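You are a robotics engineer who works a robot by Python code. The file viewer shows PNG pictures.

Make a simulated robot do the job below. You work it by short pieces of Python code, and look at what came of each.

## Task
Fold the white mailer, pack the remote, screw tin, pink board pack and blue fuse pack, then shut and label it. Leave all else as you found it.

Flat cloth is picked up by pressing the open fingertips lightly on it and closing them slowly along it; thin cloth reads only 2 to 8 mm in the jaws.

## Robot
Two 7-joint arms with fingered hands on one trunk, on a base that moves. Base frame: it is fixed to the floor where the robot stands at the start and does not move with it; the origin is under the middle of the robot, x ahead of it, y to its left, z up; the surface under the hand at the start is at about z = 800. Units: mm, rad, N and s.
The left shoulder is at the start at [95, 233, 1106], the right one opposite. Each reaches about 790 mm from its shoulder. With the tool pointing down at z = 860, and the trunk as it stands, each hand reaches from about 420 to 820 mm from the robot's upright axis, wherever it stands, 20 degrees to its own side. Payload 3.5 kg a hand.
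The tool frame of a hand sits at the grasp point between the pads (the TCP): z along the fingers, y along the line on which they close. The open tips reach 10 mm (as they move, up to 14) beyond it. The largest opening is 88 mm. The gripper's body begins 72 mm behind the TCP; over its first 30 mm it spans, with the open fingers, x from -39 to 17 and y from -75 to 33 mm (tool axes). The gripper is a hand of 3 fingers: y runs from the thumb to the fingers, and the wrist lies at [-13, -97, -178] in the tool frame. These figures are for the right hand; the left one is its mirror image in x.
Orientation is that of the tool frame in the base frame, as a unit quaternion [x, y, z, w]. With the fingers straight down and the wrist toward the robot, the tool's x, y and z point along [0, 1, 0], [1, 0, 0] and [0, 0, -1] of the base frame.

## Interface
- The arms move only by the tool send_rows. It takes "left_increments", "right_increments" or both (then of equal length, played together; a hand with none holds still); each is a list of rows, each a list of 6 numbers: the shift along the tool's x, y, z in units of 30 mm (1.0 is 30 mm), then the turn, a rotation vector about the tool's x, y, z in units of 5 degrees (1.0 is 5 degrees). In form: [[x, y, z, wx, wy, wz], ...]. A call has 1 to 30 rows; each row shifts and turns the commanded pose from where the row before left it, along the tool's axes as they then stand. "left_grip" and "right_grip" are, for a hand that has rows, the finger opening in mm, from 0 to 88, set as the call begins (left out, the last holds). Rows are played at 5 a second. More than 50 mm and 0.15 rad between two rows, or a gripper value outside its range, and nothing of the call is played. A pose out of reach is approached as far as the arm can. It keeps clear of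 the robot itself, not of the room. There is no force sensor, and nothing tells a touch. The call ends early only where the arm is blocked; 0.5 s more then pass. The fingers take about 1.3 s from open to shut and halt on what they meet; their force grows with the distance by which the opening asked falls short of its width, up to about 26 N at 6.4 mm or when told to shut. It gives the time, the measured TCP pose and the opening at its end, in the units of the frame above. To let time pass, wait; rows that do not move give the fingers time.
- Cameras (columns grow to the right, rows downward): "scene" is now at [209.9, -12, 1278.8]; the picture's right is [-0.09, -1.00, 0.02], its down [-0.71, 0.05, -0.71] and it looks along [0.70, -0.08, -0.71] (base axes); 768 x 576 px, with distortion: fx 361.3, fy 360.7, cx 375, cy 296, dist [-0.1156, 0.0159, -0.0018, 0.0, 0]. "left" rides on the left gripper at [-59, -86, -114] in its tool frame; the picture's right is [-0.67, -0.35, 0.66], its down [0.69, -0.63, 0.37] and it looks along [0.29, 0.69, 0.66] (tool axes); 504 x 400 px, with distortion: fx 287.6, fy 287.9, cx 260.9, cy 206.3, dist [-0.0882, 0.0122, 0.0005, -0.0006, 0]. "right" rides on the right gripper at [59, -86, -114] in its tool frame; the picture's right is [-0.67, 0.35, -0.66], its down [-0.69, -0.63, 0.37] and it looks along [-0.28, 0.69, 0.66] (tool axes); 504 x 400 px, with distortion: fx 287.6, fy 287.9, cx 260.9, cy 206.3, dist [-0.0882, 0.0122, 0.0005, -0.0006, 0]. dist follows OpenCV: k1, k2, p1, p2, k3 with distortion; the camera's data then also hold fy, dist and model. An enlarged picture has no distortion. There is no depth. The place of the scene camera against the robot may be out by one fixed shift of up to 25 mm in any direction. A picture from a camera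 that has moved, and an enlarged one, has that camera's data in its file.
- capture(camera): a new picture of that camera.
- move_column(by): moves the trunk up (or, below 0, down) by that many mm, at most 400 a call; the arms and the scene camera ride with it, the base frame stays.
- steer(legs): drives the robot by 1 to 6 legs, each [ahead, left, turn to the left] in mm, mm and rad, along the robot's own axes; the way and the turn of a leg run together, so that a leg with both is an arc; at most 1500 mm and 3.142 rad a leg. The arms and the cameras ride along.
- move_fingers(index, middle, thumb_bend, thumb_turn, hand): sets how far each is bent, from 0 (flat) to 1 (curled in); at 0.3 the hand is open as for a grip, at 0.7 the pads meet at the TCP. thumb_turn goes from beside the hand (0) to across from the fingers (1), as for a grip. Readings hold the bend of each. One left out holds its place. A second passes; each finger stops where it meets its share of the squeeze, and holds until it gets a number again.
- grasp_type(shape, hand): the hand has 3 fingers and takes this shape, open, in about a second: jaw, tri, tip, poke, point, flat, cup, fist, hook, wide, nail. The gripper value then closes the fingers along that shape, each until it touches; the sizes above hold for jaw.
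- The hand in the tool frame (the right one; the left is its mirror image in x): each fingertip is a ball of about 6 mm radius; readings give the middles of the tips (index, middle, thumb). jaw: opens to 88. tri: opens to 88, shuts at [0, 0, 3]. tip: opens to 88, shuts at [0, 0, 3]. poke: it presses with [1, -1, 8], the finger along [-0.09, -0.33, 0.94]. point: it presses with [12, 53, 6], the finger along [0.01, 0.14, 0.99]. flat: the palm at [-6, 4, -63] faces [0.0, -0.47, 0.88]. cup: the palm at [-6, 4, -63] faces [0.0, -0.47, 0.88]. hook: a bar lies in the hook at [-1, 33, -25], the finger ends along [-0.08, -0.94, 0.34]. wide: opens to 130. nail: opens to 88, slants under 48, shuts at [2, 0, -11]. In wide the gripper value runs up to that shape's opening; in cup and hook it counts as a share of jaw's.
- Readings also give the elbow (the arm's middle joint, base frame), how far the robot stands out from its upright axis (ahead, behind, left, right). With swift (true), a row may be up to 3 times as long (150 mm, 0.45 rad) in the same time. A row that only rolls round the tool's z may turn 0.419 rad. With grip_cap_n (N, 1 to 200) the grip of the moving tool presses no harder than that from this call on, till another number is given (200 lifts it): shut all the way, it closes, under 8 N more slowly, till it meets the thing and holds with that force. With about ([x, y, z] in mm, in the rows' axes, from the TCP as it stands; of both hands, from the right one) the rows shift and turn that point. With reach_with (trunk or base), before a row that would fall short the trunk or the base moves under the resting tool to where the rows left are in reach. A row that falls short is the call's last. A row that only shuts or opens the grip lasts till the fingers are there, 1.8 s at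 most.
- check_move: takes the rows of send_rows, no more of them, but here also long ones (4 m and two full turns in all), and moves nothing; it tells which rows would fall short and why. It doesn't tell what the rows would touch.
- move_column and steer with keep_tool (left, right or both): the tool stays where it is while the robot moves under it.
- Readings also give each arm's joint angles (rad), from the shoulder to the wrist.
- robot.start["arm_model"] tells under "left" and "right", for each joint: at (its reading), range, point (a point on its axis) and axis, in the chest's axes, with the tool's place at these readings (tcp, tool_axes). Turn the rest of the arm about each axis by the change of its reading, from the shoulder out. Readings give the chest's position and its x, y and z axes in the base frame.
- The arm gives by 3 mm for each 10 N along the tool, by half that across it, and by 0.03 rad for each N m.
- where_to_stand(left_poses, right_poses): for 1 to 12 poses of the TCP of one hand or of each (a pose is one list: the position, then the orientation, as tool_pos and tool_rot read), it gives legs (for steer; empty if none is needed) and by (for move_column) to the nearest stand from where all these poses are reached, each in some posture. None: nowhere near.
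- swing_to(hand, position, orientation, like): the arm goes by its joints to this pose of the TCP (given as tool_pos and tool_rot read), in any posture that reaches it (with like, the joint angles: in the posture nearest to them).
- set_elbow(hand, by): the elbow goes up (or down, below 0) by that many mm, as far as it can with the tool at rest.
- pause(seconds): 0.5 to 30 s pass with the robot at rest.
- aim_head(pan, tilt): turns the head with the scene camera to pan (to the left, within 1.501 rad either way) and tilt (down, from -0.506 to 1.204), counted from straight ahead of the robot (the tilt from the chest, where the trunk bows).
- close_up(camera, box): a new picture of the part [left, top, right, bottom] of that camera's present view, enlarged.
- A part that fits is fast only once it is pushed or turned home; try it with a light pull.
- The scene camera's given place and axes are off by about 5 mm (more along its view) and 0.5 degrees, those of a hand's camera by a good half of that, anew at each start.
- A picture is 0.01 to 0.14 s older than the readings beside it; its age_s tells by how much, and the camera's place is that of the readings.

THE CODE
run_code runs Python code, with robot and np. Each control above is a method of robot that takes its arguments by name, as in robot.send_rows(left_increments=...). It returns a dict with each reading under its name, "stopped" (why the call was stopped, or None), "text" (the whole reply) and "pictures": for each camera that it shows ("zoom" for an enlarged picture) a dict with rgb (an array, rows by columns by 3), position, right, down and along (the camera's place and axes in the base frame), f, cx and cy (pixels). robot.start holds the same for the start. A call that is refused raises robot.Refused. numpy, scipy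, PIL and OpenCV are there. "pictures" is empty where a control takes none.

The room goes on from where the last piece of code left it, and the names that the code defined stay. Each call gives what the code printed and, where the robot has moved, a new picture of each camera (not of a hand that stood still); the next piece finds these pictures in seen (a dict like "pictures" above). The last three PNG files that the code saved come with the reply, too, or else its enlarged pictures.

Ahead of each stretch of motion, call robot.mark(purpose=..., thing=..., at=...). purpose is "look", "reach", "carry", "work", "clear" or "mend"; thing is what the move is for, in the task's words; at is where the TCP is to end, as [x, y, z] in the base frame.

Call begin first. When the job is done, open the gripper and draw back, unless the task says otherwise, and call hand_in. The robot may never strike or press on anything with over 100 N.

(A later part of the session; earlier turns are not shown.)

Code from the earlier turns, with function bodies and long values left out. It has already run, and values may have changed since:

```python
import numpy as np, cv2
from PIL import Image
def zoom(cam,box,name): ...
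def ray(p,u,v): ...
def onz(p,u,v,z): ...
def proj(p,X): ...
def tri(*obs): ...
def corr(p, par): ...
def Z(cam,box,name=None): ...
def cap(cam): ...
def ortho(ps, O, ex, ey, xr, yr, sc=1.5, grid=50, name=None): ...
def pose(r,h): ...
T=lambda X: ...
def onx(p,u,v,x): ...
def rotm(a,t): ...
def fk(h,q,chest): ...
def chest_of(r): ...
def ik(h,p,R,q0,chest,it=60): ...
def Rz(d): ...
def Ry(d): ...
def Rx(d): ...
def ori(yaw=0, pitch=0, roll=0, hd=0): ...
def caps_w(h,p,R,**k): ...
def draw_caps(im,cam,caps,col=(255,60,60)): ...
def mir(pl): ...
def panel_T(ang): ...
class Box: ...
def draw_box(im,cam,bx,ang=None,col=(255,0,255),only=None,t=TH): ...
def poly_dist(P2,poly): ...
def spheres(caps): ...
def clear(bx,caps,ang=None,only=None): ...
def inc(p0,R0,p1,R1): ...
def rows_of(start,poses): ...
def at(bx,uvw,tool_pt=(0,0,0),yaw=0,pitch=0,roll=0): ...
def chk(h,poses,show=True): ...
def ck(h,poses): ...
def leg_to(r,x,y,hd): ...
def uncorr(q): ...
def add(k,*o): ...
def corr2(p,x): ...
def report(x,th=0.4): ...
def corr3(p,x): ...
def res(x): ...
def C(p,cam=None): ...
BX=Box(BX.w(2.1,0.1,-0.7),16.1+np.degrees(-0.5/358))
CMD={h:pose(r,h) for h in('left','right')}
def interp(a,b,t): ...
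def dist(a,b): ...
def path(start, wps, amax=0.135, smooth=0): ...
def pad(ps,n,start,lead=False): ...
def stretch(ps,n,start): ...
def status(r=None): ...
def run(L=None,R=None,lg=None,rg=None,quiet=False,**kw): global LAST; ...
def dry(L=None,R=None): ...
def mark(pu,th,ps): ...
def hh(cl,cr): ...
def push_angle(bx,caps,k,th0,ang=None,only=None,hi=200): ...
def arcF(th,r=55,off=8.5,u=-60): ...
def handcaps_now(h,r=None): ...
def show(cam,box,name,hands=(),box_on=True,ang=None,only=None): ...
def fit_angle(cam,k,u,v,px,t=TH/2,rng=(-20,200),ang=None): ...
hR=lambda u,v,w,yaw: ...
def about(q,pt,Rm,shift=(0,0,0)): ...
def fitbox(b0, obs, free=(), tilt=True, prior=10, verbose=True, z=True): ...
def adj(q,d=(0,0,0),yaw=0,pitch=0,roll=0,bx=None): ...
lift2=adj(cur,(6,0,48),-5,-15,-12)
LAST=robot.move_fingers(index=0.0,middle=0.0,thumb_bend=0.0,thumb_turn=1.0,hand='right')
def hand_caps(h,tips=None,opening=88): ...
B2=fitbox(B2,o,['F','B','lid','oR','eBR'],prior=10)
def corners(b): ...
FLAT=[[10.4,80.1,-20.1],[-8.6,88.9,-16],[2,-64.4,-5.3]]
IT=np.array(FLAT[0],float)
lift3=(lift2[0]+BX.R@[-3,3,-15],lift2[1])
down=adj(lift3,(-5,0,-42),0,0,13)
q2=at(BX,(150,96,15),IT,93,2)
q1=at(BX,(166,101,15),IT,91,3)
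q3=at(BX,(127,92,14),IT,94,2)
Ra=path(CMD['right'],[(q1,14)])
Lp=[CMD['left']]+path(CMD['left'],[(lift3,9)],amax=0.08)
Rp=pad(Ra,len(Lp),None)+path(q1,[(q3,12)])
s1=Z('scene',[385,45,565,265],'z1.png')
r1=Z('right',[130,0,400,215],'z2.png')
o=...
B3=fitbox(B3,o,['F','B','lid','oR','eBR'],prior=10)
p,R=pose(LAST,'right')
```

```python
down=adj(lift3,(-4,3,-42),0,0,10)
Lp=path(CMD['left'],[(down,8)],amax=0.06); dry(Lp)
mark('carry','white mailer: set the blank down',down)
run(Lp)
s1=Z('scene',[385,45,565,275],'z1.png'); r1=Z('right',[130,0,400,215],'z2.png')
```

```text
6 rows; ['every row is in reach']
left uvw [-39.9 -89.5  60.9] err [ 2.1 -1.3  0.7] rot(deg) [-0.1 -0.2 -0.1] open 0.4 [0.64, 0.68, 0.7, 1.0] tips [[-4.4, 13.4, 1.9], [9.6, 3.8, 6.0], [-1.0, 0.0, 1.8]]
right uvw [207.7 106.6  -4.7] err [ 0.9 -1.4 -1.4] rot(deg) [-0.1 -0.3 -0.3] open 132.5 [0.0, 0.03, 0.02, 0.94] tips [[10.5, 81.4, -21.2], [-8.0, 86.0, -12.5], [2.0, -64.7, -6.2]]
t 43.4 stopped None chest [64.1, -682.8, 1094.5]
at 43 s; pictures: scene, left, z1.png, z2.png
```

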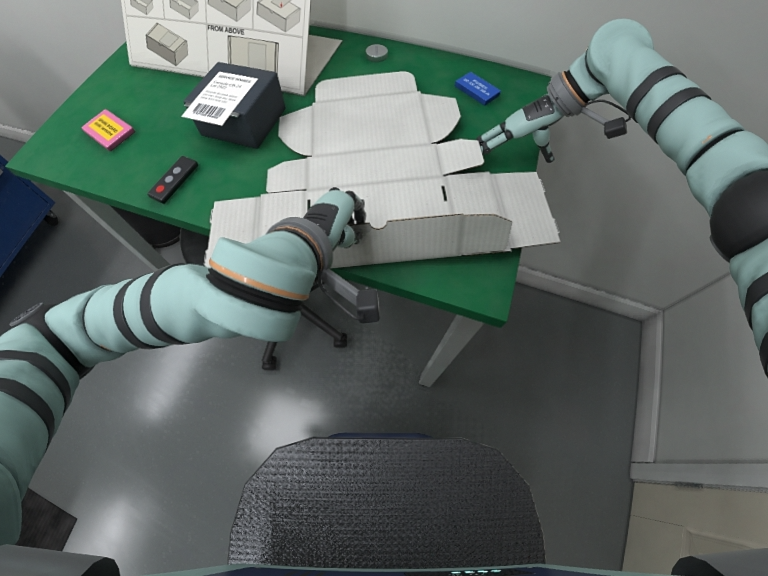

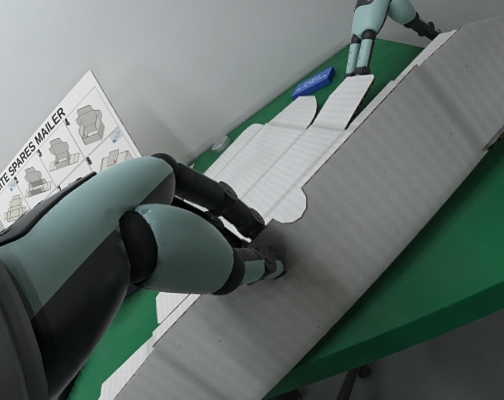

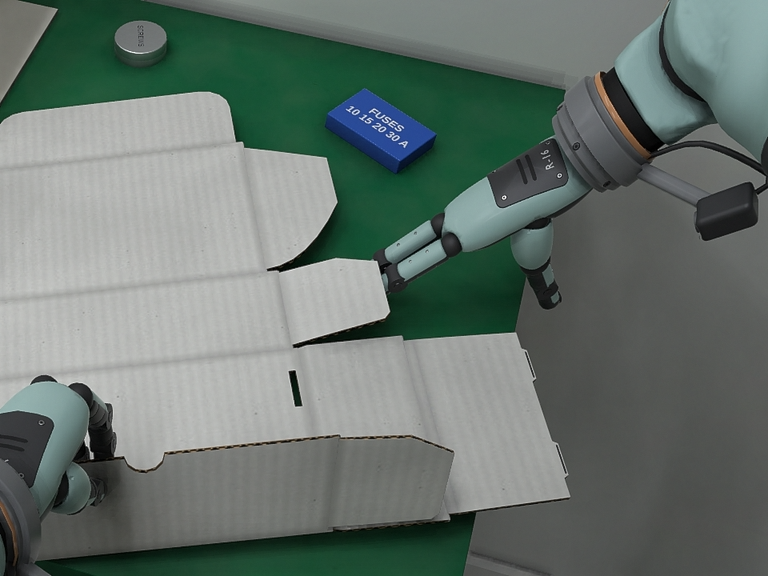

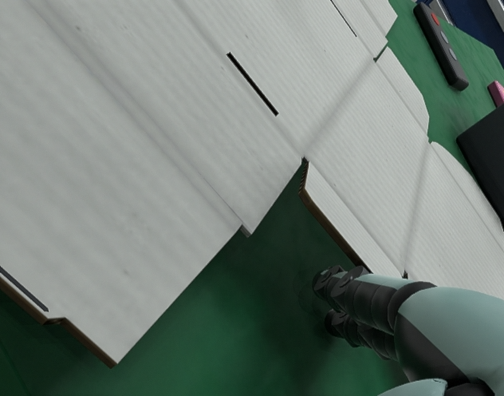

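```python
o=[(s1,'base',102,51,3,292.5,371),(s1,'base',102,22.3,3,299,406),(s1,'oR',178.8,70.3,3,401.5,336),(s1,'iR',251.6,63.3,3,516,333),(s1,'iR',251.6,-63.3,3,570,497),
(s1,'eBR',145.3,134.3,3,337,258),(s1,'eBR',170.3,120.5,3,377,261),(s1,'dR',157.5,244.8,3,326,158),(s1,'lid',98,272,3,242,142),(s1,'B',105,138,3,278,269),
(r1,'base',102,22.3,3,229,54),(r1,'base',102,51,3,276,114),(r1,'oR',178.8,70.3,3,251,233),(r1,'iR',251.6,63.3,3,118,363),(s1,'F',105,-138,1.5,339,436),(s1,'F',10,-138,1.5,165,453)]
S2=cap('scene'); o+=[(S2,'iL',-251.6,63.3,3,215,201.5),(S2,'dL',-157.5,244.8,3,283,116),(S2,'eBL',-170.3,120.5,3,270,169.5)]
B3=Box(BX.w(-8,-20,10),21); B3.ang={'F':100,'eBR':12}
B3=fitbox(B3,o,['F','B','lid','oR','eBR'],prior=10); corners(B3); print(BX.b(B3.o))
p,R=pose(LAST,'right'); print([B3.b(p+R@t) for t in LAST['right_fingertips']]); print(clear(B3,handcaps_now('right'),only=['eBR','iR','oR','dR']))
print(clear(B3,handcaps_now('left'),only=['F']), B3.b(pose(LAST,'left')[0]))
```

```text
o [ 502.3 -540.6  812.1] rel [-4.  -9.4  1.1] hd 21.3 tilt [ 0.6 -3.1  0. ] {'F': 108.7, 'eBR': 14.4, 'B': -1.1, 'lid': 0.4, 'oR': 0.1}
res [1.7 1.4 1.6 1.2 1.4 0.8 0.3 1.1 1.6 1.3 1.5 0.4 1.1 1.7 0.2 0.2 2.8 5.9 3.1]
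eBR 170 77 [148.2  62.6  36.8]
eBR 170 120 [144.2 105.4  36.4]
B 105 75 [86.3 54.7 17.3]
B 105 138 [ 80.5 117.4  16.7]
dR 158 200 [127.4 184.   19.3]
iR 251 63 [232.5  56.2  25.2]
iR 251 -63 [244.2 -69.2  24. ]
base 108 -70 [102.7 -89.4  16.2]
base -108 -70 [-112.1 -109.3    4.6]
base -108 70 [-125.1   30.     6. ]
dL -158 245 [-190.9  199.7    2.3]
iL -251 63 [-266.6    9.9   -1.7]
[-11.2 -29.7  11.1]
[array([148. , 107.3,  -6.8]), array([143.8, 125.8, -15.7]), array([294.1, 111.4, -23.8])]
{'eBR': (-7.0, 'idx'), 'iR': (41.5, 'idx'), 'oR': (30.7, 'idx'), 'dR': (28.7, 'midtip')}
{'F': (-5.3, 'thumbtip')} [-31.4 -56.4  52.1]
at 43 s; pictures: none, as the robot has not moved
```

```python
PK=np.array([-1,-1,8.])
BW=Box(BX.w(-11,-22,0),20.5)
cur=CMD['left']
hov=at(BW,(0,-8,98),PK,-22,-17)
Lp=[cur]+path(cur,[(adj(cur,(0,-6,4)),4),(adj(cur,(4,-2,42),-4,2,3),14),(hov,22)],smooth=1)
dry(Lp)
mark('reach','white mailer: hold the base',hov)
run(Lp,lg=88)
LAST=robot.grasp_type(shape='poke',hand='left'); status()
s1=Z('scene',[385,45,565,275],'z1.png'); r1=Z('right',[130,0,400,215],'z2.png')
```

```text
9 rows; ['every row is in reach']
left uvw [ -9.4 -31.8 106.4] err [ 2.3 -0.8  0.5] rot(deg) [-0.   0.2 -0. ] open 82.6 [0.31, 0.3, 0.33, 0.97] tips [[-4.8, 48.6, 2.4], [9.3, 49.2, 4.3], [0.2, -51.6, 1.4]]
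right uvw [207.6 106.7  -4.7] err [ 0.8 -1.3 -1.4] rot(deg) [-0.  -0.4 -0.3] open 132.1 [0.0, 0.0, 0.02, 0.94] tips [[10.5, 81.4, -21.2], [-8.6, 90.5, -16.9], [2.0, -64.7, -6.2]]
t 50.6 stopped None chest [65.0, -681.4, 1095.1]
left uvw [ -9.6 -32.2 106.2] err [ 2.1 -1.2  0.3] rot(deg) [ 0.1  0.2 -0.1] open 0.0 [0.69, 0.9, 1.0, 0.91] tips [[-1.4, 3.1, 3.4], [7.7, -2.4, -34.8], [-11.2, 1.3, -30.9]]
right uvw [207.6 106.6  -4.7] err [ 0.8 -1.4 -1.4] rot(deg) [-0.  -0.4 -0.3] open 132.2 [0.0, 0.0, 0.01, 0.94] tips [[10.5, 81.4, -21.2], [-8.6, 90.5, -16.9], [2.0, -64.7, -6.2]]
t 52.2 stopped None chest [64.8, -681.4, 1095.2]
at 52 s; pictures: scene, left, z1.png, z2.png
```

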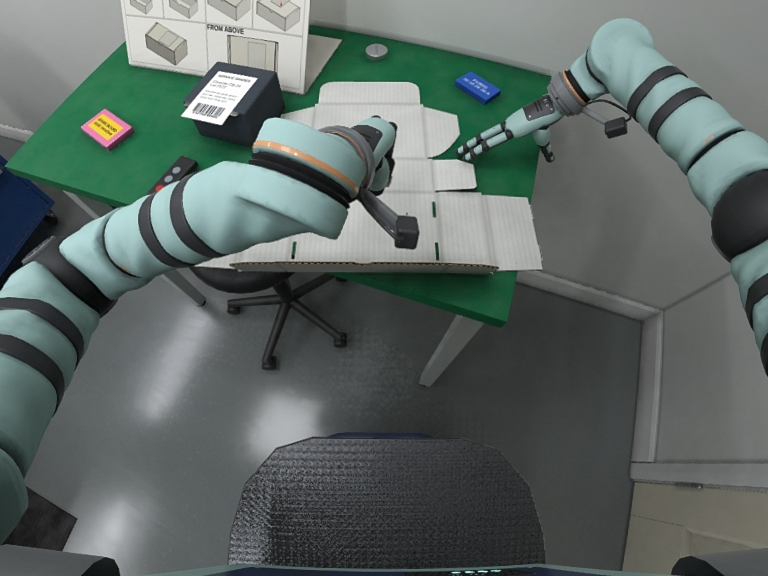

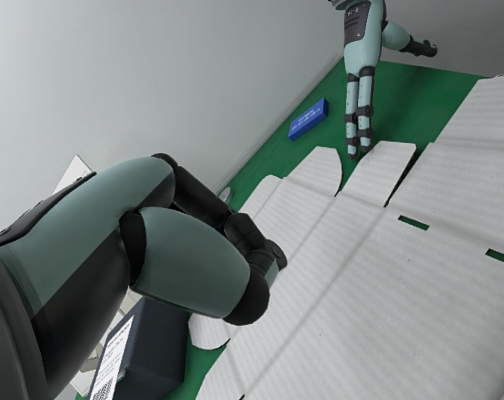

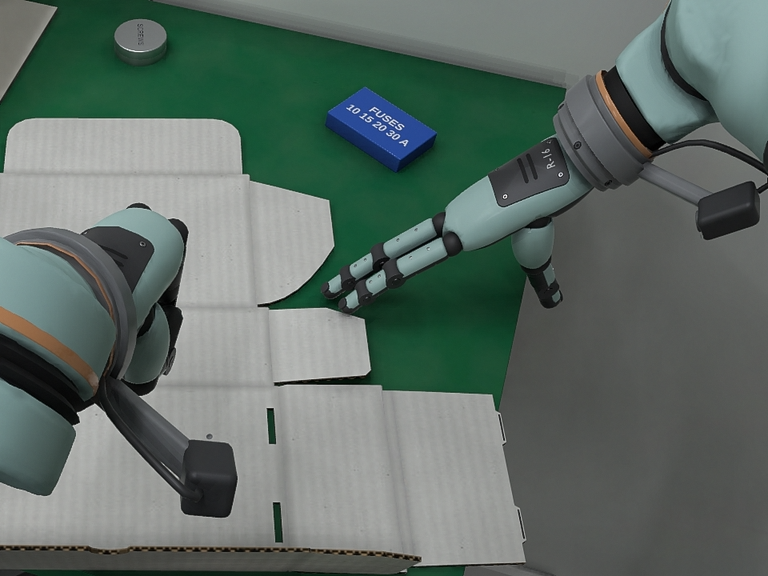

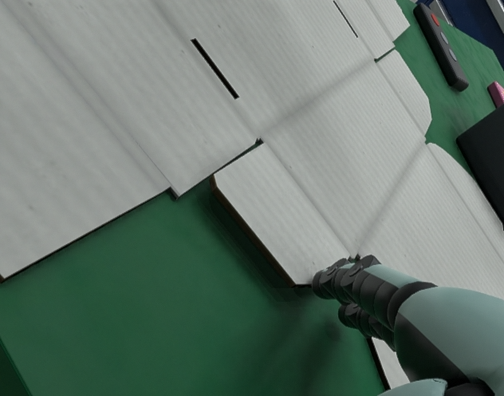

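```python
S2=cap('scene'); l1=Z('left',[320,110,480,240],'z1.png'); s3=Z('scene',[430,130,500,200],'z2.png'); r3=Z('right',[230,95,370,205],'z3.png')
o=[(s1,'base',102,51,3,270.5,408),(s1,'base',102,22.3,3,272,444),(s1,'base',102,-22.3,3,277,502),(s1,'base',102,-51,3,279.5,543),(s1,'oR',178.8,70.3,3,381.5,385.5),(s1,'iR',251.6,63.3,3,492,394.5),(s1,'iR',251.6,-63.3,3,526,562),
(s1,'eBR',170.3,120.5,3,364,319),(s1,'dR',157.5,244.8,3,328,200.5),(s1,'lid',98,272,3,248,174.5),(s1,'B',105,138,3,268,307),
(r1,'base',102,22.3,3,193.5,40),(r1,'base',102,51,3,236.5,97),(r1,'oR',178.8,70.3,3,179,195),(r1,'eBR',170.3,120.5,3,297,283),(r1,'eBR',170.3,77,3,217,184)]
B3=Box(BX.w(-25,-50,0),17); B3.ang={'F':75,'eBR':12}
B3=fitbox(B3,o,['B','lid','oR','eBR'],prior=10); corners(B3); print(BX.b(B3.o))
p,R=pose(LAST,'right'); print([B3.b(p+R@t) for t in LAST['right_fingertips']]); print(clear(B3,handcaps_now('right'),only=['eBR','iR','oR','dR']))
```

```text
o [ 486.8 -526.5  801.7] rel [-3.9  9.4  0.7] hd 16.7 tilt [ 0.8  0.6 -0. ] {'F': 75.0, 'eBR': 8.6, 'B': -0.7, 'lid': 0.0, 'oR': 0.4}
res [0.6 0.7 0.2 0.5 0.8 1.2 1.7 1.5 0.1 0.4 0.6 2.6 1.6 1.7 0.9 0.4]
eBR 170 77 [139.6  38.3   9.6]
eBR 170 120 [139.1  81.3   9.6]
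B 105 75 [75.1 35.5  0.5]
B 105 138 [74.3 98.5  0.6]
dR 158 200 [126.6 161.2   0.2]
iR 251 63 [221.2  25.3  -0.1]
iR 251 -63 [ 222.7 -100.7   -1.8]
base 108 -70 [  79.8 -109.4   -1.4]
base -108 -70 [-136.2 -112.     0.8]
base -108 70 [-137.9   28.     2.7]
dL -158 245 [-189.9  202.4    3.5]
iL -251 63 [-280.8   19.3    4.1]
[-29.  -40.7   0.7]
[array([156.7, 129.9,  12.2]), array([146.8, 148.4,   7.2]), array([302.7, 145.9,   4.7])]
{'eBR': (-3.0, 'idxtip'), 'iR': (63.1, 'idxtip'), 'oR': (53.6, 'idxtip'), 'dR': (12.4, 'midtip')}
at 52 s; pictures: z1.png, z2.png, z3.png
```

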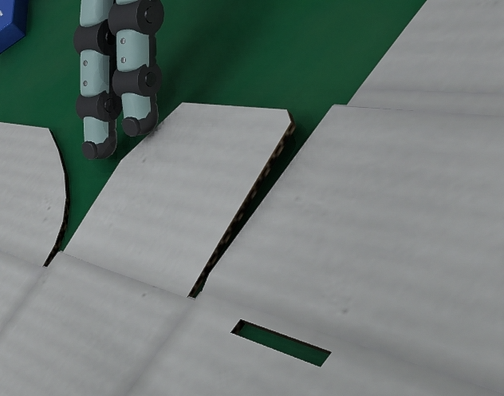

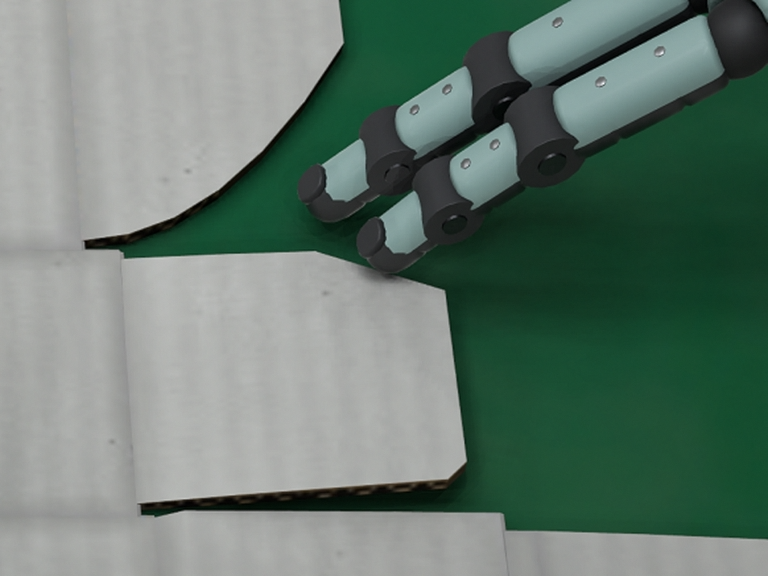

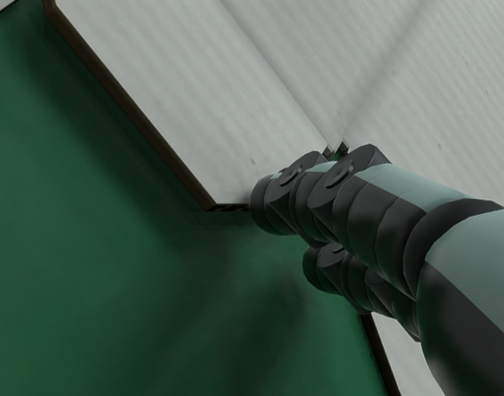

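```python
B0=BX; BX=Box([B3.o[0],B3.o[1],801],16.75); BX.ang={'F':75,'eBR':9}
POKE=LAST['left_fingertips']; PT_=np.array(POKE[0],float)
# table front edge, from fresh close-up
se=Z('scene',[330,250,530,340],'z1.png'); sl=Z('scene',[130,190,330,290],'z2.png')
im=sl['rgb'].copy(); draw_box(im,sl,BX); Image.fromarray(im).save('z2.png')
for ya,ro in ((-90,0),(-90,-8),(-90,8),(-70,0),(-70,10),(-70,-10),(-50,0)):
    q=at(BX,(-97,-60,9),PT_,ya,-17,ro); print(ya,ro,BX.b(q[0]+q[1]@[13,-97,-178]),clear(BX,caps_w('left',*q,tips=POKE),only=['F','eFL']),ck('left',[q])[:60])
```

```text
-90 0 [-245.8  -45.6  153.2] {'F': (3.2, 'thumbtip'), 'eFL': (1.6, 'thumb')} every row is in reach
-90 -8 [-244.7  -20.5  149.6] {'F': (3.6, 'idxtip'), 'eFL': (6.4, 'idxtip')} every row is in reach
-90 8 [-245.8  -71.   153.4] {'F': (-1.3, 'thumbtip'), 'eFL': (-3.7, 'thumb')} every row is in reach
-70 0 [-241.7  -97.3  153.2] {'F': (-1.3, 'thumb'), 'eFL': (-9.0, 'thumb')} every row is in reach
-70 10 [-230.8 -127.1  153. ] {'F': (-6.4, 'thumbtip'), 'eFL': (-16.0, 'thenar')} every row is in reach
-70 -10 [-251.   -67.4  148.2] {'F': (3.6, 'idxtip'), 'eFL': (-3.8, 'thumb')} every row is in reach
-50 0 [-220.2 -144.6  153.2] {'F': (-6.4, 'thumb'), 'eFL': (-13.4, 'thenar')} every row is in reach
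at 52 s; pictures: scene, z1.png, z2.png
```

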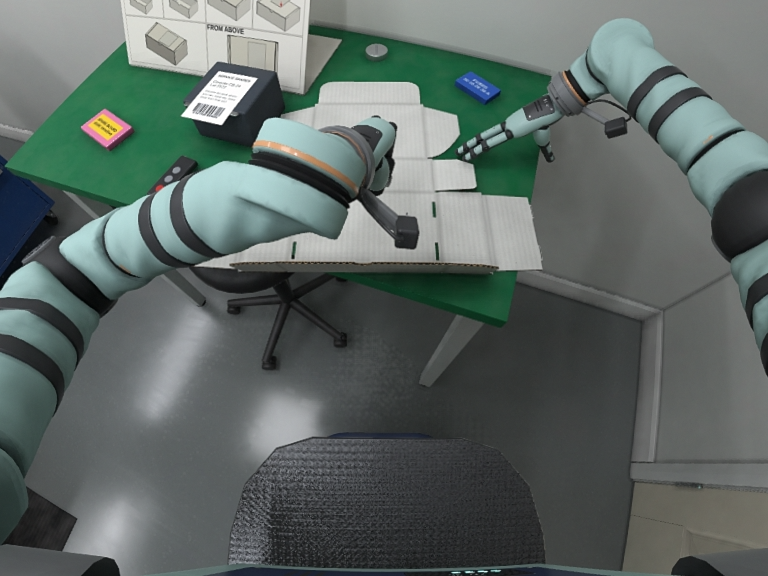

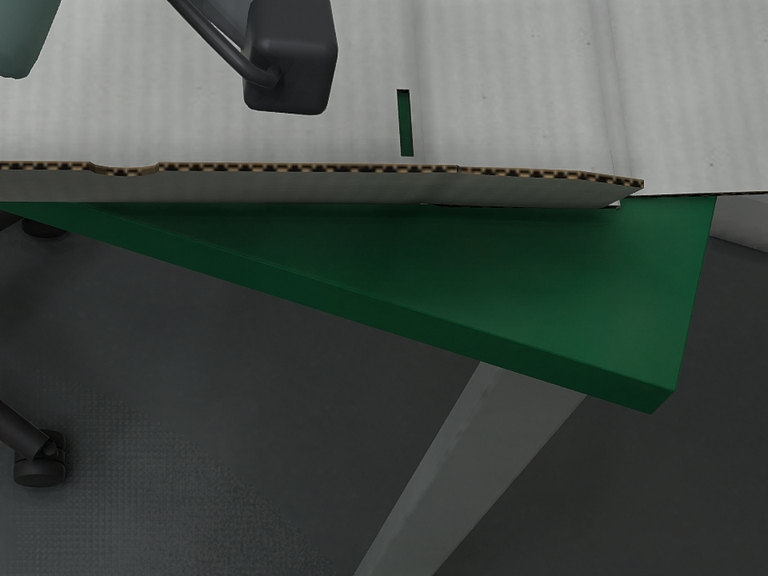

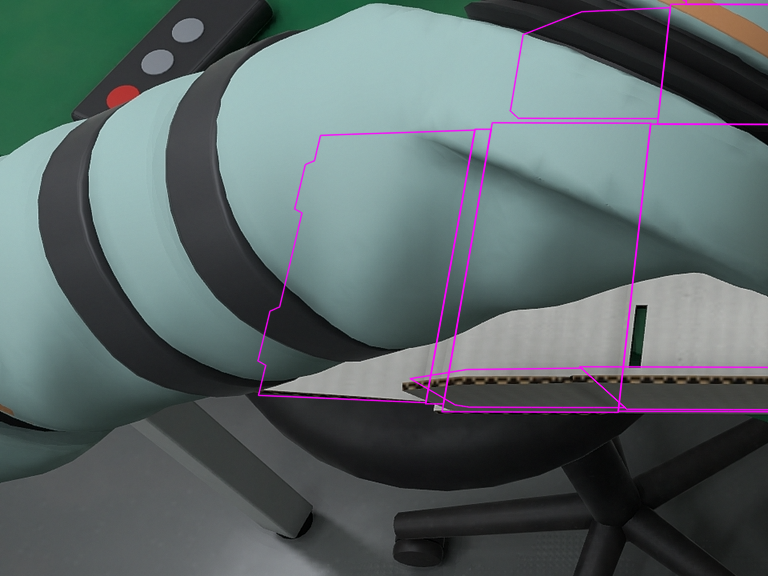

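```python
e1=onz(se,676,390,801); e2=onz(se,300,270,801); e3=onz(cap('scene'),9,162,801); e4=onz(se,716,197,801)
print([BX.b(e) for e in (e1,e2,e3,e4)])
ed=(e3-e1); ed/=np.linalg.norm(ed); en=np.cross(ed,[0,0,1]); en=en*np.sign(en@(BX.o-e1))   # inward normal
print('dist e2',(e2-e1)@en,[round(float((BX.w(u,v,0)-e1)@en),1) for u,v in ((-97,-60),(-99,-61),(-108,-70),(105,138),(135,165))])
def seesaw(a):
    Rm=rotm(np.cross(en,[0,0,1]),np.radians(a)); b=Box(e1+Rm@(BX.o-e1),BX.hd); b.tilt=BX.R.T@Rm@BX.R; b.ang=dict(BX.ang); return b
BX.ang['F']=72
bt=seesaw(12); print(BX.b(bt.pt('lid',98,140,0)),BX.b(bt.pt('base',-98,-60,3)))
for pi,uu,vv in ((7,104,146),(7,98,146),(7,104,143)):
    q=at(BX,(uu,vv,14),IT,86,pi); cr=caps_w('right',*q,tips=FLAT)
    print([BX.b(q[0]+q[1]@t) for t in FLAT],clear(bt,cr,only=['eBR','dR','lid','B']),ck('right',[q])[:80])
q=at(BX,(176,146,15),IT,88,5); cr=caps_w('right',*q,tips=FLAT); print([min(clear(seesaw(a),cr).values()) for a in (0,2,4,6,9,12,16)])
```

```text
[array([ 189.8, -142.4,    0. ]), array([ 60.3, -97.1,   0. ]), array([-697.5,  172.4,    0. ]), array([215.3, -66.9,   0. ])]
dist e2 -0.6090894713756877 [-18.2, -19.8, -31.3, 235.9, 271.4]
[ 96.3 135.2  49. ] [-98.1 -60.2  -0.9]
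[array([104., 146.,  14.]), array([ 97.1, 165.5,   8.9]), array([249.5, 144.2,  16.9])] {'eBR': (12.5, 'idx'), 'dR': (-2.9, 'mid'), 'lid': (17.8, 'idx'), 'B': (16.0, 'idx')} every row is in reach
[array([ 98., 146.,  14.]), array([ 91.1, 165.5,   8.9]), array([243.5, 144.2,  16.9])] {'eBR': (11.5, 'idx'), 'dR': (-6.6, 'mid'), 'lid': (12.2, 'idx'), 'B': (11.9, 'idx')} every row is in reach
[array([104., 143.,  14.]), array([ 97.1, 162.5,   8.9]), array([249.5, 141.2,  16.9])] {'eBR': (9.7, 'idx'), 'dR': (-1.9, 'mid'), 'lid': (17.7, 'idx'), 'B': (14.2, 'idx')} every row is in reach
[(19.6, 'midtip'), (18.6, 'midtip'), (20.4, 'midtip'), (25.3, 'midtip'), (33.1, 'idx'), (39.5, 'idx'), (50.7, 'idx')]
at 52 s; pictures: scene
```

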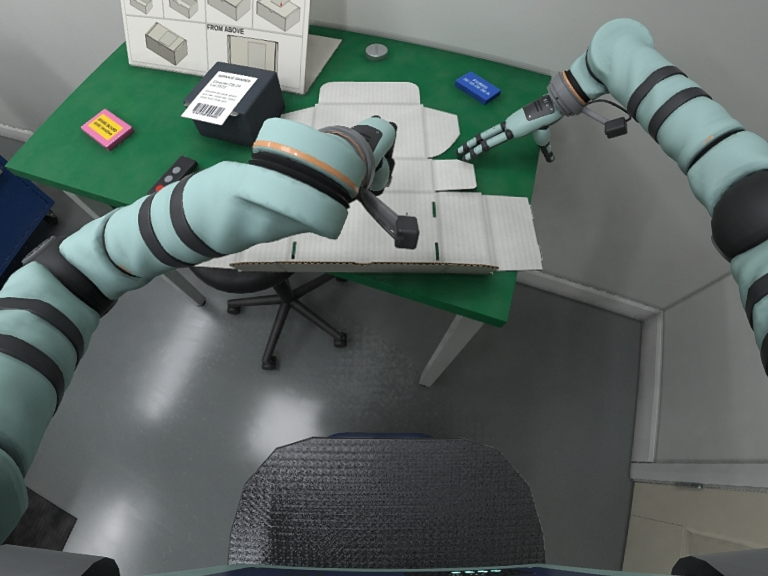

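```python
pc=lambda u,v,w: at(BX,(u,v,w),PT_,-86,-17,-6)
Lp=path(CMD['left'],[(pc(-95,-52,45),25),(pc(-97,-60,14),14),(pc(-97,-60,3),4)],smooth=1)
q=at(BX,(172,145,15),IT,88,5)
Rp=path(CMD['right'],[(q,8)])
dry(Lp,Rp)
print([min(clear(BX,caps_w('left',*x,tips=POKE),only=['F','eFL']).values()) for x in Lp])
mark('work','white mailer: tip the blank to get under the back wall',Lp[-1])
run(Lp,Rp)
s1=Z('scene',[385,45,565,275],'z1.png'); r1=Z('right',[130,0,400,215],'z2.png')
```

```text
15 rows; ['every row is in reach']
[(75.7, 'thumb'), (68.0, 'thumb'), (60.7, 'thumb'), (53.8, 'thumb'), (47.2, 'thumb'), (41.1, 'thumb'), (35.4, 'thumb'), (30.5, 'thumb'), (25.7, 'thumb'), (20.1, 'idxtip'), (12.9, 'idxtip'), (7.2, 'idxtip'), (4.4, 'idxtip'), (3.1, 'idxtip'), (2.1, 'idxtip')]
left uvw [-99.2 -58.8   8. ] err [ 1.8 -0.3  2.8] rot(deg) [ 0.3 -0.1  0. ] open 0.0 [0.71, 0.93, 1.0, 1.0] tips [[-1.8, 0.2, 1.7], [7.7, -3.2, -40.0], [-4.2, -3.1, -34.1]]
right uvw [255.3 150.7   2.1] err [ 1.4 -1.8  0.1] rot(deg) [ 0.3 -0.  -0. ] open 132.0 [0.0, 0.0, 0.01, 0.94] tips [[10.5, 81.4, -21.2], [-9.1, 89.7, -15.6], [2.0, -64.7, -6.2]]
t 56.4 stopped None chest [62.7, -680.8, 1095.5]
at 56 s; pictures: scene, right, left, z1.png, z2.png
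```

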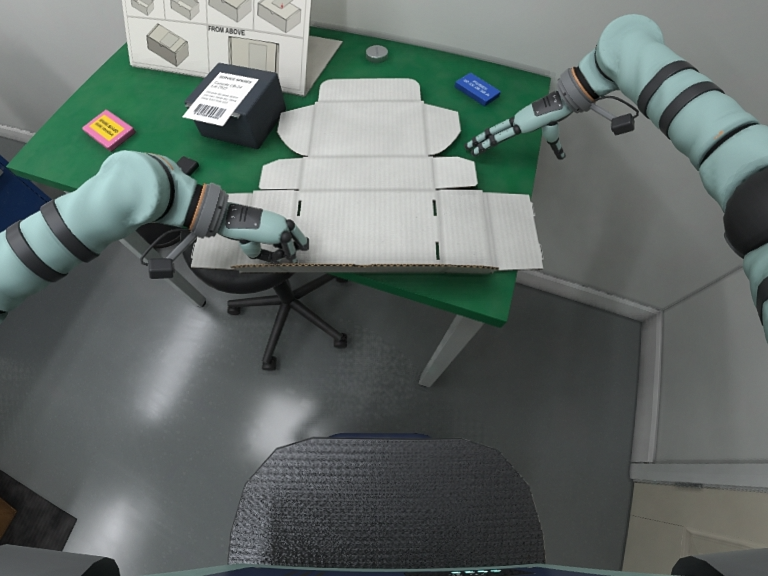

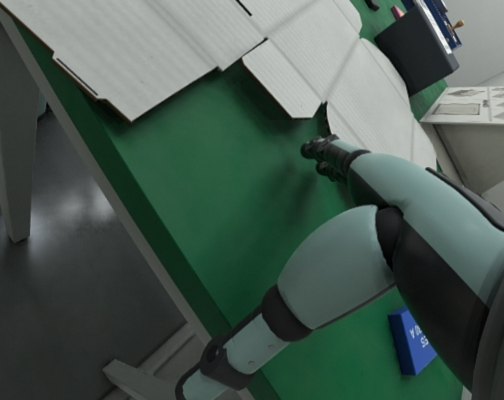

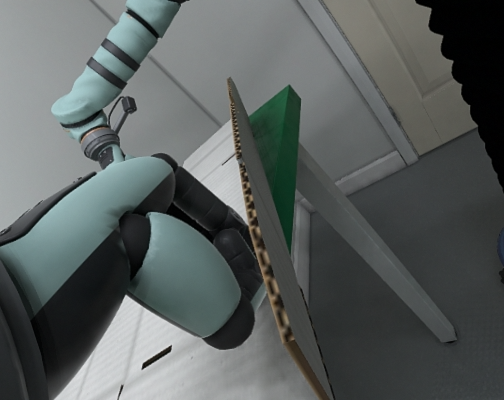

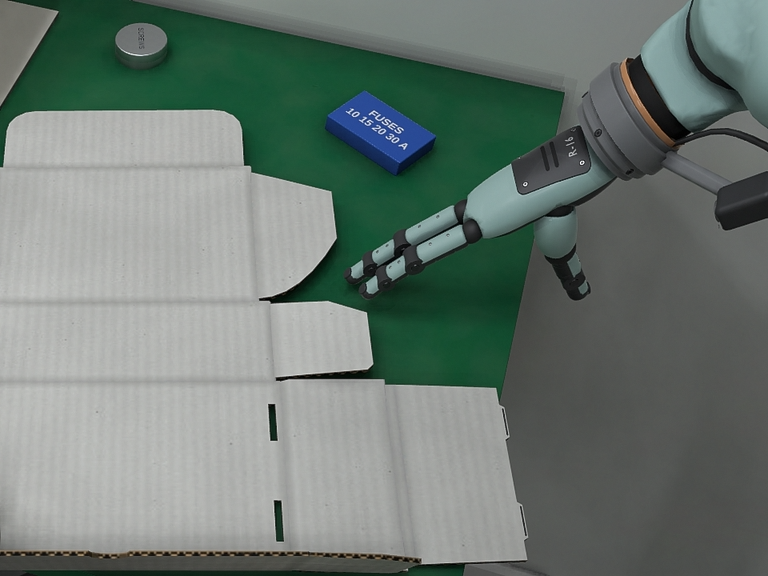

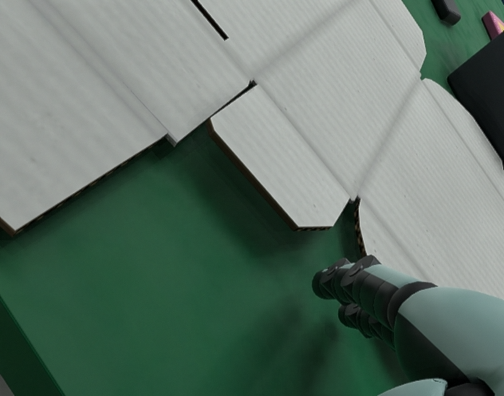

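```python
print([(a,proj(s1,seesaw(a).pt('lid',98,272,3))[0]) for a in (0,2,4)])
Lp=path(CMD['left'],[(pc(-97,-60,-1.5),2)])
mark('work','white mailer: tip the blank to get under the back wall',Lp[-1])
run(Lp)
s1=Z('scene',[385,45,565,275],'z1.png'); r1=Z('right',[130,0,400,215],'z2.png')
print([(a,proj(s1,seesaw(a).pt('lid',98,272,3))[0],proj(s1,seesaw(a).pt('B',105,138,3))[0]) for a in (4,8,12,16)])
```

```text
[(0, array([248.2, 178.5])), (2, array([250.1, 164.1])), (4, array([251.9, 149.5]))]
left uvw [-99.9 -59.6   5.4] err [ 1.1 -1.1  4.7] rot(deg) [ 0.2 -0.1 -0.1] open 0.0 [0.71, 0.93, 1.0, 1.0] tips [[-1.5, 0.2, 2.7], [7.7, -3.2, -40.0], [-4.2, -3.1, -34.1]]
right uvw [255.1 151.    2.1] err [ 1.2 -1.5  0.1] rot(deg) [ 0.3 -0.  -0. ] open 132.0 [0.0, 0.0, 0.01, 0.94] tips [[10.5, 81.4, -21.2], [-9.1, 89.7, -15.6], [2.0, -64.7, -6.2]]
t 57.4 stopped None chest [62.9, -680.6, 1095.4]
[(4, array([252.2, 149.3]), array([270.6, 292.9])), (8, array([255.5, 119.7]), array([273.4, 276.4])), (12, array([258.4,  89.6]), array([275.9, 260.3])), (16, array([260.7,  58.8]), array([278. , 244.8]))]
at 57 s; pictures: scene, left, z1.png, z2.png
```

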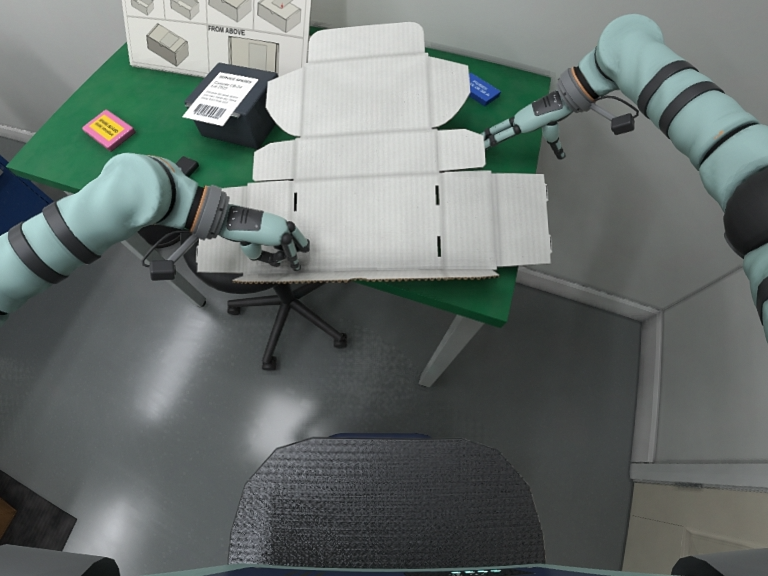

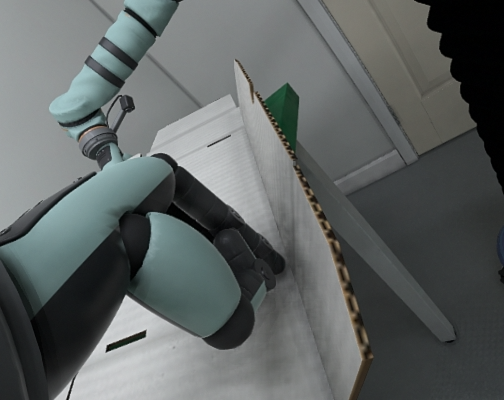

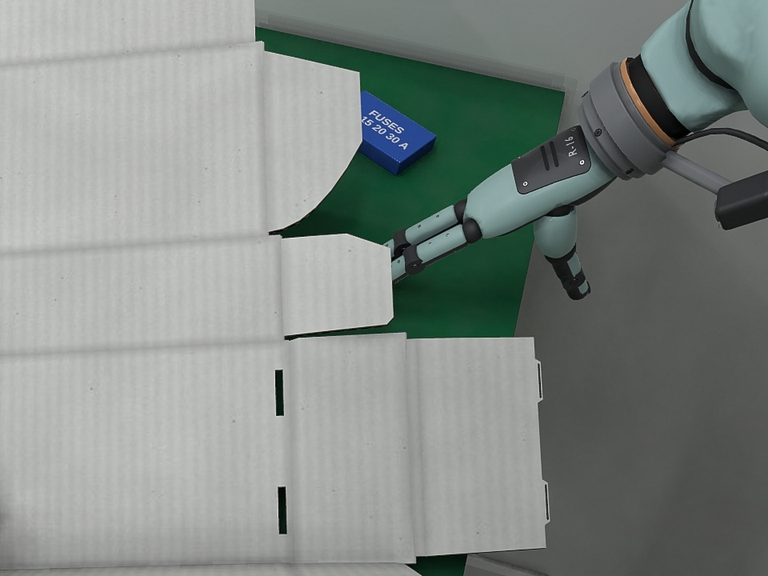

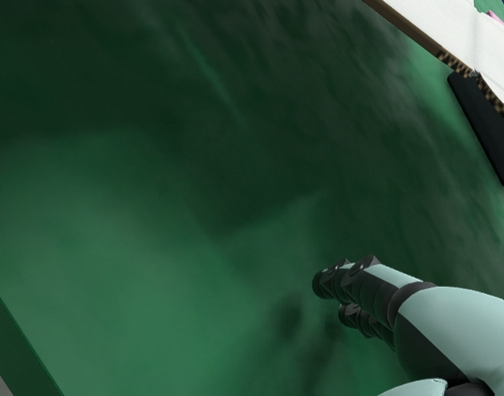

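```python
o=[(s1,'base',102,51,3,279,370),(s1,'base',102,22.3,3,280,415.5),(s1,'base',102,-22.3,3,282,487),(s1,'base',102,-51,3,283,534),(s1,'oR',178.8,70.3,3,405.5,333),(s1,'iR',251.6,63.3,3,534,337.5),(s1,'iR',251.6,-63.3,3,546,547),
(s1,'eBR',170.3,120.5,3,391,247),(s1,'dR',157.5,244.8,3,359,72),(s1,'lid',98,272,3,262,41),(s1,'B',105,138,3,280,235)]
S2=cap('scene'); o+=[(S2,'iL',-251.6,-63.3,3,197,271),(S2,'eBL',-170.3,120.5,3,255,152)]
bt=fitbox(seesaw(19),o,['B','lid'],prior=5); print(BX.b(bt.pt('lid',98,140,0)),BX.b(bt.pt('base',-108,-70,0)),BX.b(bt.pt('base',108,-70,0)))
qin=at(BX,(94,143,15),IT,87,7)
Rp=path(CMD['right'],[(qin,16)])
for q in Rp: print([BX.b(q[0]+q[1]@t) for t in FLAT],clear(bt,caps_w('right',*q,tips=FLAT),only=['eBR','dR','iR']))
hc=lambda u,v,w,ya=-22,ro=0: at(BX,(u,v,w),PT_,ya,-17,ro)
Lp=path(CMD['left'],[(pc(-97,-59,6),3),(pc(-95,-54,24),10),(hc(-40,-20,50,-50,-3),25),(hc(8,0,38),25),(hc(10,0,4.5),9)],smooth=1)
dry(Lp,Rp)
for x in Lp: print(BX.b(x[0]+x[1]@PT_),clear(BX,caps_w('left',*x,tips=POKE),only=['F','eFL']),clear(seesaw(12),caps_w('left',*x,tips=POKE),only=['base']))
for th in (110,118,125,130): print(th,clear(BX,caps_w('left',*Lp[-1],tips=POKE),{'F':72,'B':th,'lid':8},only=['B','lid','tuck','dL']))
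```

```text
o [ 481.3 -526.   827.2] rel [-0.4 -0.5  3.5] hd 16.4 tilt [16.6 -5.7 -0. ] {'F': 72.0, 'eBR': 9.0, 'B': 0.3, 'lid': -0.2}
res [0.4 0.5 0.5 0.6 0.6 1.  0.1 0.6 0.8 1.5 0.5 1.  1.1]
[ 94.3 127.   75.9] [-108.9  -70.1   -4.2] [106.  -74.4  16.8]
[array([156.4, 144.6,  15. ]), array([148.8, 163.9,  10.1]), array([301.9, 147.4,  13.9])] {'eBR': (51.1, 'idx'), 'dR': (49.9, 'idx'), 'iR': (75.3, 'cam')}
[array([140.8, 144.2,  15. ]), array([133.2, 163.5,  10. ]), array([286.3, 146.5,  14.9])] {'eBR': (44.5, 'idx'), 'dR': (41.2, 'idx'), 'iR': (63.5, 'cam')}
[array([125.2, 143.8,  15. ]), array([117.7, 163.2,  10. ]), array([270.7, 145.6,  15.9])] {'eBR': (36.9, 'palm'), 'dR': (29.9, 'palm'), 'iR': (53.7, 'cam')}
[array([109.6, 143.4,  15. ]), array([102.3, 162.8,   9.9]), array([255.1, 144.7,  16.9])] {'eBR': (28.2, 'palm'), 'dR': (17.8, 'palm'), 'iR': (46.7, 'cam')}
[array([ 94., 143.,  15.]), array([ 86.8, 162.4,   9.9]), array([239.5, 143.8,  17.9])] {'eBR': (20.5, 'palm'), 'dR': (7.3, 'palm'), 'iR': (43.6, 'cam')}
17 rows; ['every row is in reach']
[-97.  -59.6   1.4] {'F': (2.5, 'idxtip'), 'eFL': (2.8, 'thumb')} {'base': (-4.4, 'idxtip')}
[-96.9 -59.    5. ] {'F': (3.6, 'idxtip'), 'eFL': (4.5, 'thumb')} {'base': (-1.0, 'idxtip')}
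[-96.4 -57.6  10.9] {'F': (6.7, 'idxtip'), 'eFL': (7.7, 'thumb')} {'base': (4.5, 'idxtip')}
[-94.2 -54.7  18.9] {'F': (11.9, 'idxtip'), 'eFL': (12.3, 'thumb')} {'base': (11.5, 'idxtip')}
[-87.9 -49.9  26.2] {'F': (18.7, 'idxtip'), 'eFL': (16.8, 'thumb')} {'base': (17.3, 'idxtip')}
[-77.8 -43.5  32. ] {'F': (21.3, 'thumb'), 'eFL': (20.7, 'thumb')} {'base': (21.0, 'idxtip')}
[-66.5 -36.5  37.4] {'F': (24.6, 'thumb'), 'eFL': (25.3, 'thumb')} {'base': (24.1, 'idxtip')}
[-55.2 -29.5  42.7] {'F': (28.8, 'thumb'), 'eFL': (32.6, 'thumb')} {'base': (27.2, 'idxtip')}
[-43.8 -22.8  46.7] {'F': (32.8, 'thumb'), 'eFL': (41.0, 'thumb')} {'base': (29.0, 'idxtip')}
[-31.9 -16.8  47.2] {'F': (35.1, 'thumb'), 'eFL': (51.3, 'thenar')} {'base': (27.5, 'idxtip')}
[-19.4 -11.4  44.9] {'F': (35.5, 'thumb'), 'eFL': (54.1, 'wrist')} {'base': (23.3, 'idxtip')}
[-6.9 -6.2 41.7] {'F': (35.8, 'thumb'), 'eFL': (57.8, 'wrist')} {'base': (18.3, 'idxtip')}
[ 3.2 -2.  37.5] {'F': (35.6, 'thenar'), 'eFL': (62.1, 'wrist')} {'base': (12.6, 'idxtip')}
[ 7.8 -0.3 30.6] {'F': (33.5, 'thenar'), 'eFL': (61.0, 'wrist')} {'base': (5.3, 'idxtip')}
[ 8.9 -0.  22.1] {'F': (27.0, 'wrist'), 'eFL': (55.1, 'wrist')} {'base': (-3.2, 'idxtip')}
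[ 9.5  0.  13.3] {'F': (18.5, 'wrist'), 'eFL': (48.6, 'wrist')} {'base': (-4.4, 'idx')}
[10.   0.   4.5] {'F': (10.1, 'wrist'), 'eFL': (42.5, 'wrist')} {'base': (-7.0, 'idx')}
110 {'B': (25.5, 'mid'), 'lid': (17.9, 'mid'), 'tuck': (60.3, 'wrist'), 'dL': (71.9, 'wrist')}
118 {'B': (16.7, 'mid'), 'lid': (5.1, 'mid'), 'tuck': (32.4, 'wrist'), 'dL': (48.6, 'wrist')}
125 {'B': (9.4, 'mid'), 'lid': (-6.3, 'mid'), 'tuck': (7.5, 'wrist'), 'dL': (30.3, 'wrist')}
130 {'B': (4.6, 'mid'), 'lid': (-13.0, 'palm'), 'tuck': (-10.7, 'wrist'), 'dL': (19.9, 'wrist')}
at 57 s; pictures: scene
```

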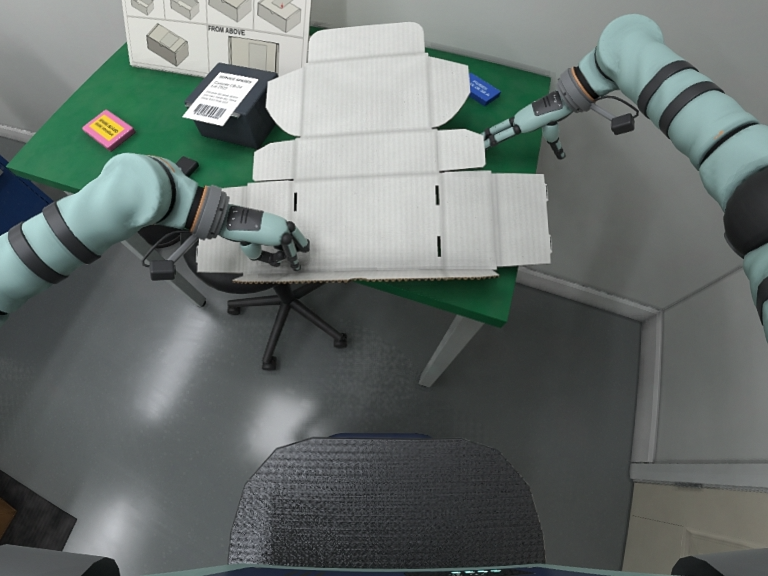

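```python
qin=at(BX,(104,143,15),IT,87,7)
Rp=path(CMD['right'],[(qin,17)])
Lp=[CMD['left']]*3+path(CMD['left'],[(pc(-97,-59,7),3.5),(pc(-95,-54,24),12),(hc(-40,-22,50,-50,-3),25),(hc(10,-7,38),25),(hc(12,-7,4),9)],smooth=1)
dry(Lp,Rp)
mark('reach','white mailer: fingers under the back wall, hold the base',Lp[-1])
run(Lp,Rp)
s1=Z('scene',[385,45,565,275],'z1.png'); r1=Z('right',[130,0,400,215],'z2.png')
```

```text
20 rows; ['every row is in reach']
left uvw [ 11.  -10.5  12.7] err [ 1.8 -0.4  6.4] rot(deg) [ 0.7 -0.2  0.2] open 0.0 [0.71, 0.93, 1.0, 1.0] tips [[-2.8, 1.2, 3.0], [7.7, -3.2, -40.0], [-4.2, -3.1, -34.1]]
right uvw [188.4 147.2   3.1] err [ 2.1 -1.9 -1.7] rot(deg) [ 0.  -0.2  0.2] open 131.9 [0.0, 0.0, 0.01, 0.94] tips [[9.3, 81.4, -21.5], [-14.3, 94.1, -23.0], [2.0, -64.7, -6.2]]
t 61.9 stopped None chest [63.0, -681.0, 1095.3]
at 62 s; pictures: scene, right, left, z1.png, z2.png
```

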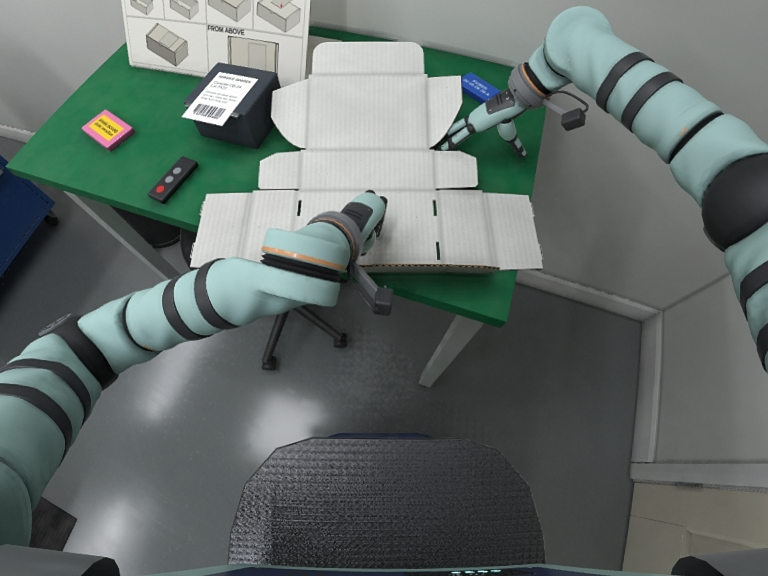

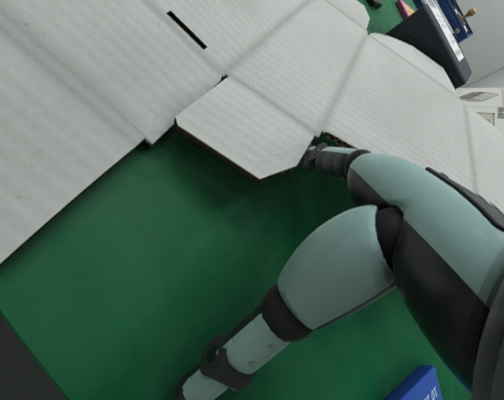

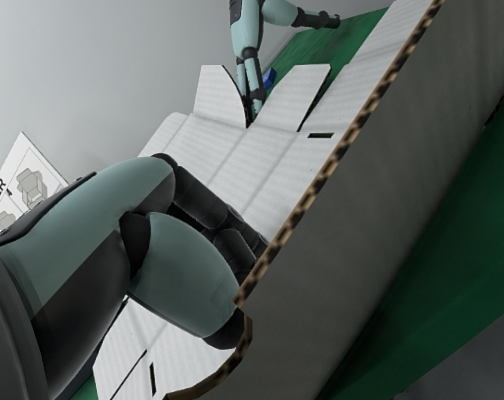

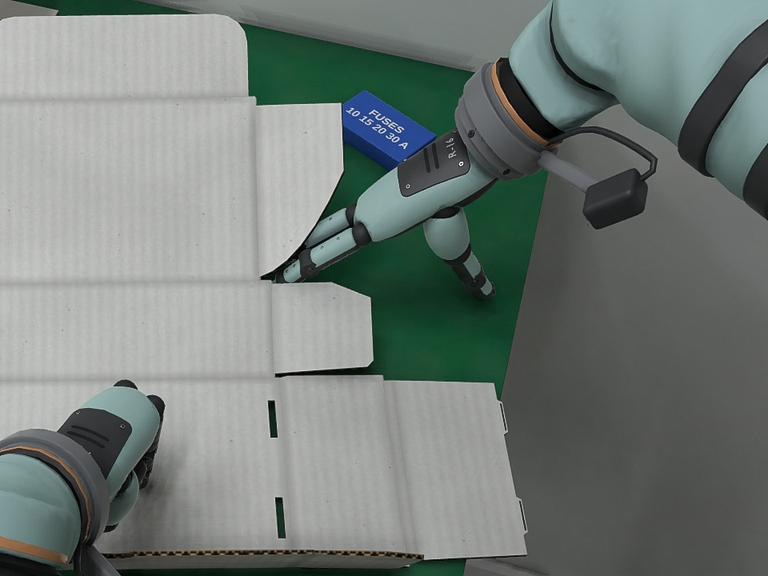

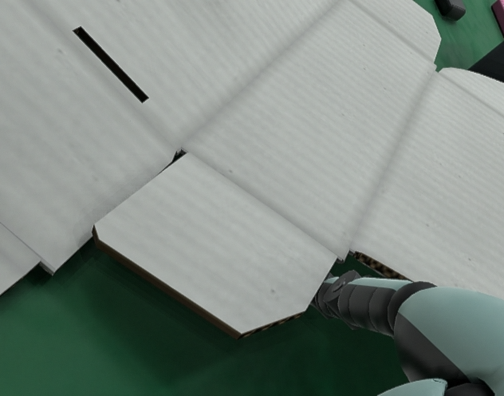

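```python
S2=cap('scene')
o=[(s1,'base',102,51,3,271,400.5),(s1,'base',102,22.3,3,273,438),(s1,'base',102,-22.3,3,279.5,497),(s1,'base',102,-51,3,281,538.5),(s1,'oR',178.8,70.3,3,383,375),(s1,'iR',251.6,63.3,3,494,383),(s1,'iR',251.6,-63.3,3,527,554),
(s1,'eBR',170.3,120.5,3,371,297),(s1,'eBR',145.3,134.3,3,331,283),(s1,'dR',157.5,244.8,3,341,103),(s1,'lid',98,272,3,255,97),(s1,'B',105,138,3,272,281),
(r1,'base',102,22.3,3,76.5,29),(r1,'base',102,51,3,145,100),(r1,'oR',178.8,70.3,3,55,271),(r1,'eBR',170.3,120.5,3,243,333),(r1,'B',105,138,3,343,257),
(S2,'iL',-251.6,63.3,3,206.5,194),(S2,'lid',-98,272,3,311,73),(S2,'base',-102,51,3,300.5,200)]
b=Box(BX.o,BX.hd); b.ang={'F':72,'eBR':9,'B':12,'lid':3,'dR':20}
b=fitbox(b,o,['B','lid','eBR','dR'],prior=15); 
p,R=pose(LAST,'right'); print([b.b(p+R@t) for t in LAST['right_fingertips']]); print(clear(b,handcaps_now('right'),only=['eBR','dR','B','lid']))
b2=fitbox(b,o,['B','lid','eBR','dR'],tilt=False,z=False,prior=15,verbose=False)
```

```text
o [ 488.5 -526.8  804.7] rel [0.8 1.5 3.7] hd 17.4 tilt [ 3.   0.3 -0. ] {'F': 72.0, 'eBR': 9.0, 'B': 12.5, 'lid': 3.8, 'dR': 31.8}
res [0.7 1.4 0.1 1.  0.6 1.2 1.5 1.1 0.6 0.9 3.  1.3 0.2 0.8 0.6 1.1 0.3 1.1 7.  1.9]
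[array([105.4, 139.7,   3.8]), array([ 94.1, 164. ,   2.4]), array([252.4, 138.3,   7.7])]
{'eBR': (-0.1, 'idx'), 'dR': (-4.9, 'idx'), 'B': (0.1, 'idx'), 'lid': (5.6, 'idx')}
at 62 s; pictures: none, as the robot has not moved
```

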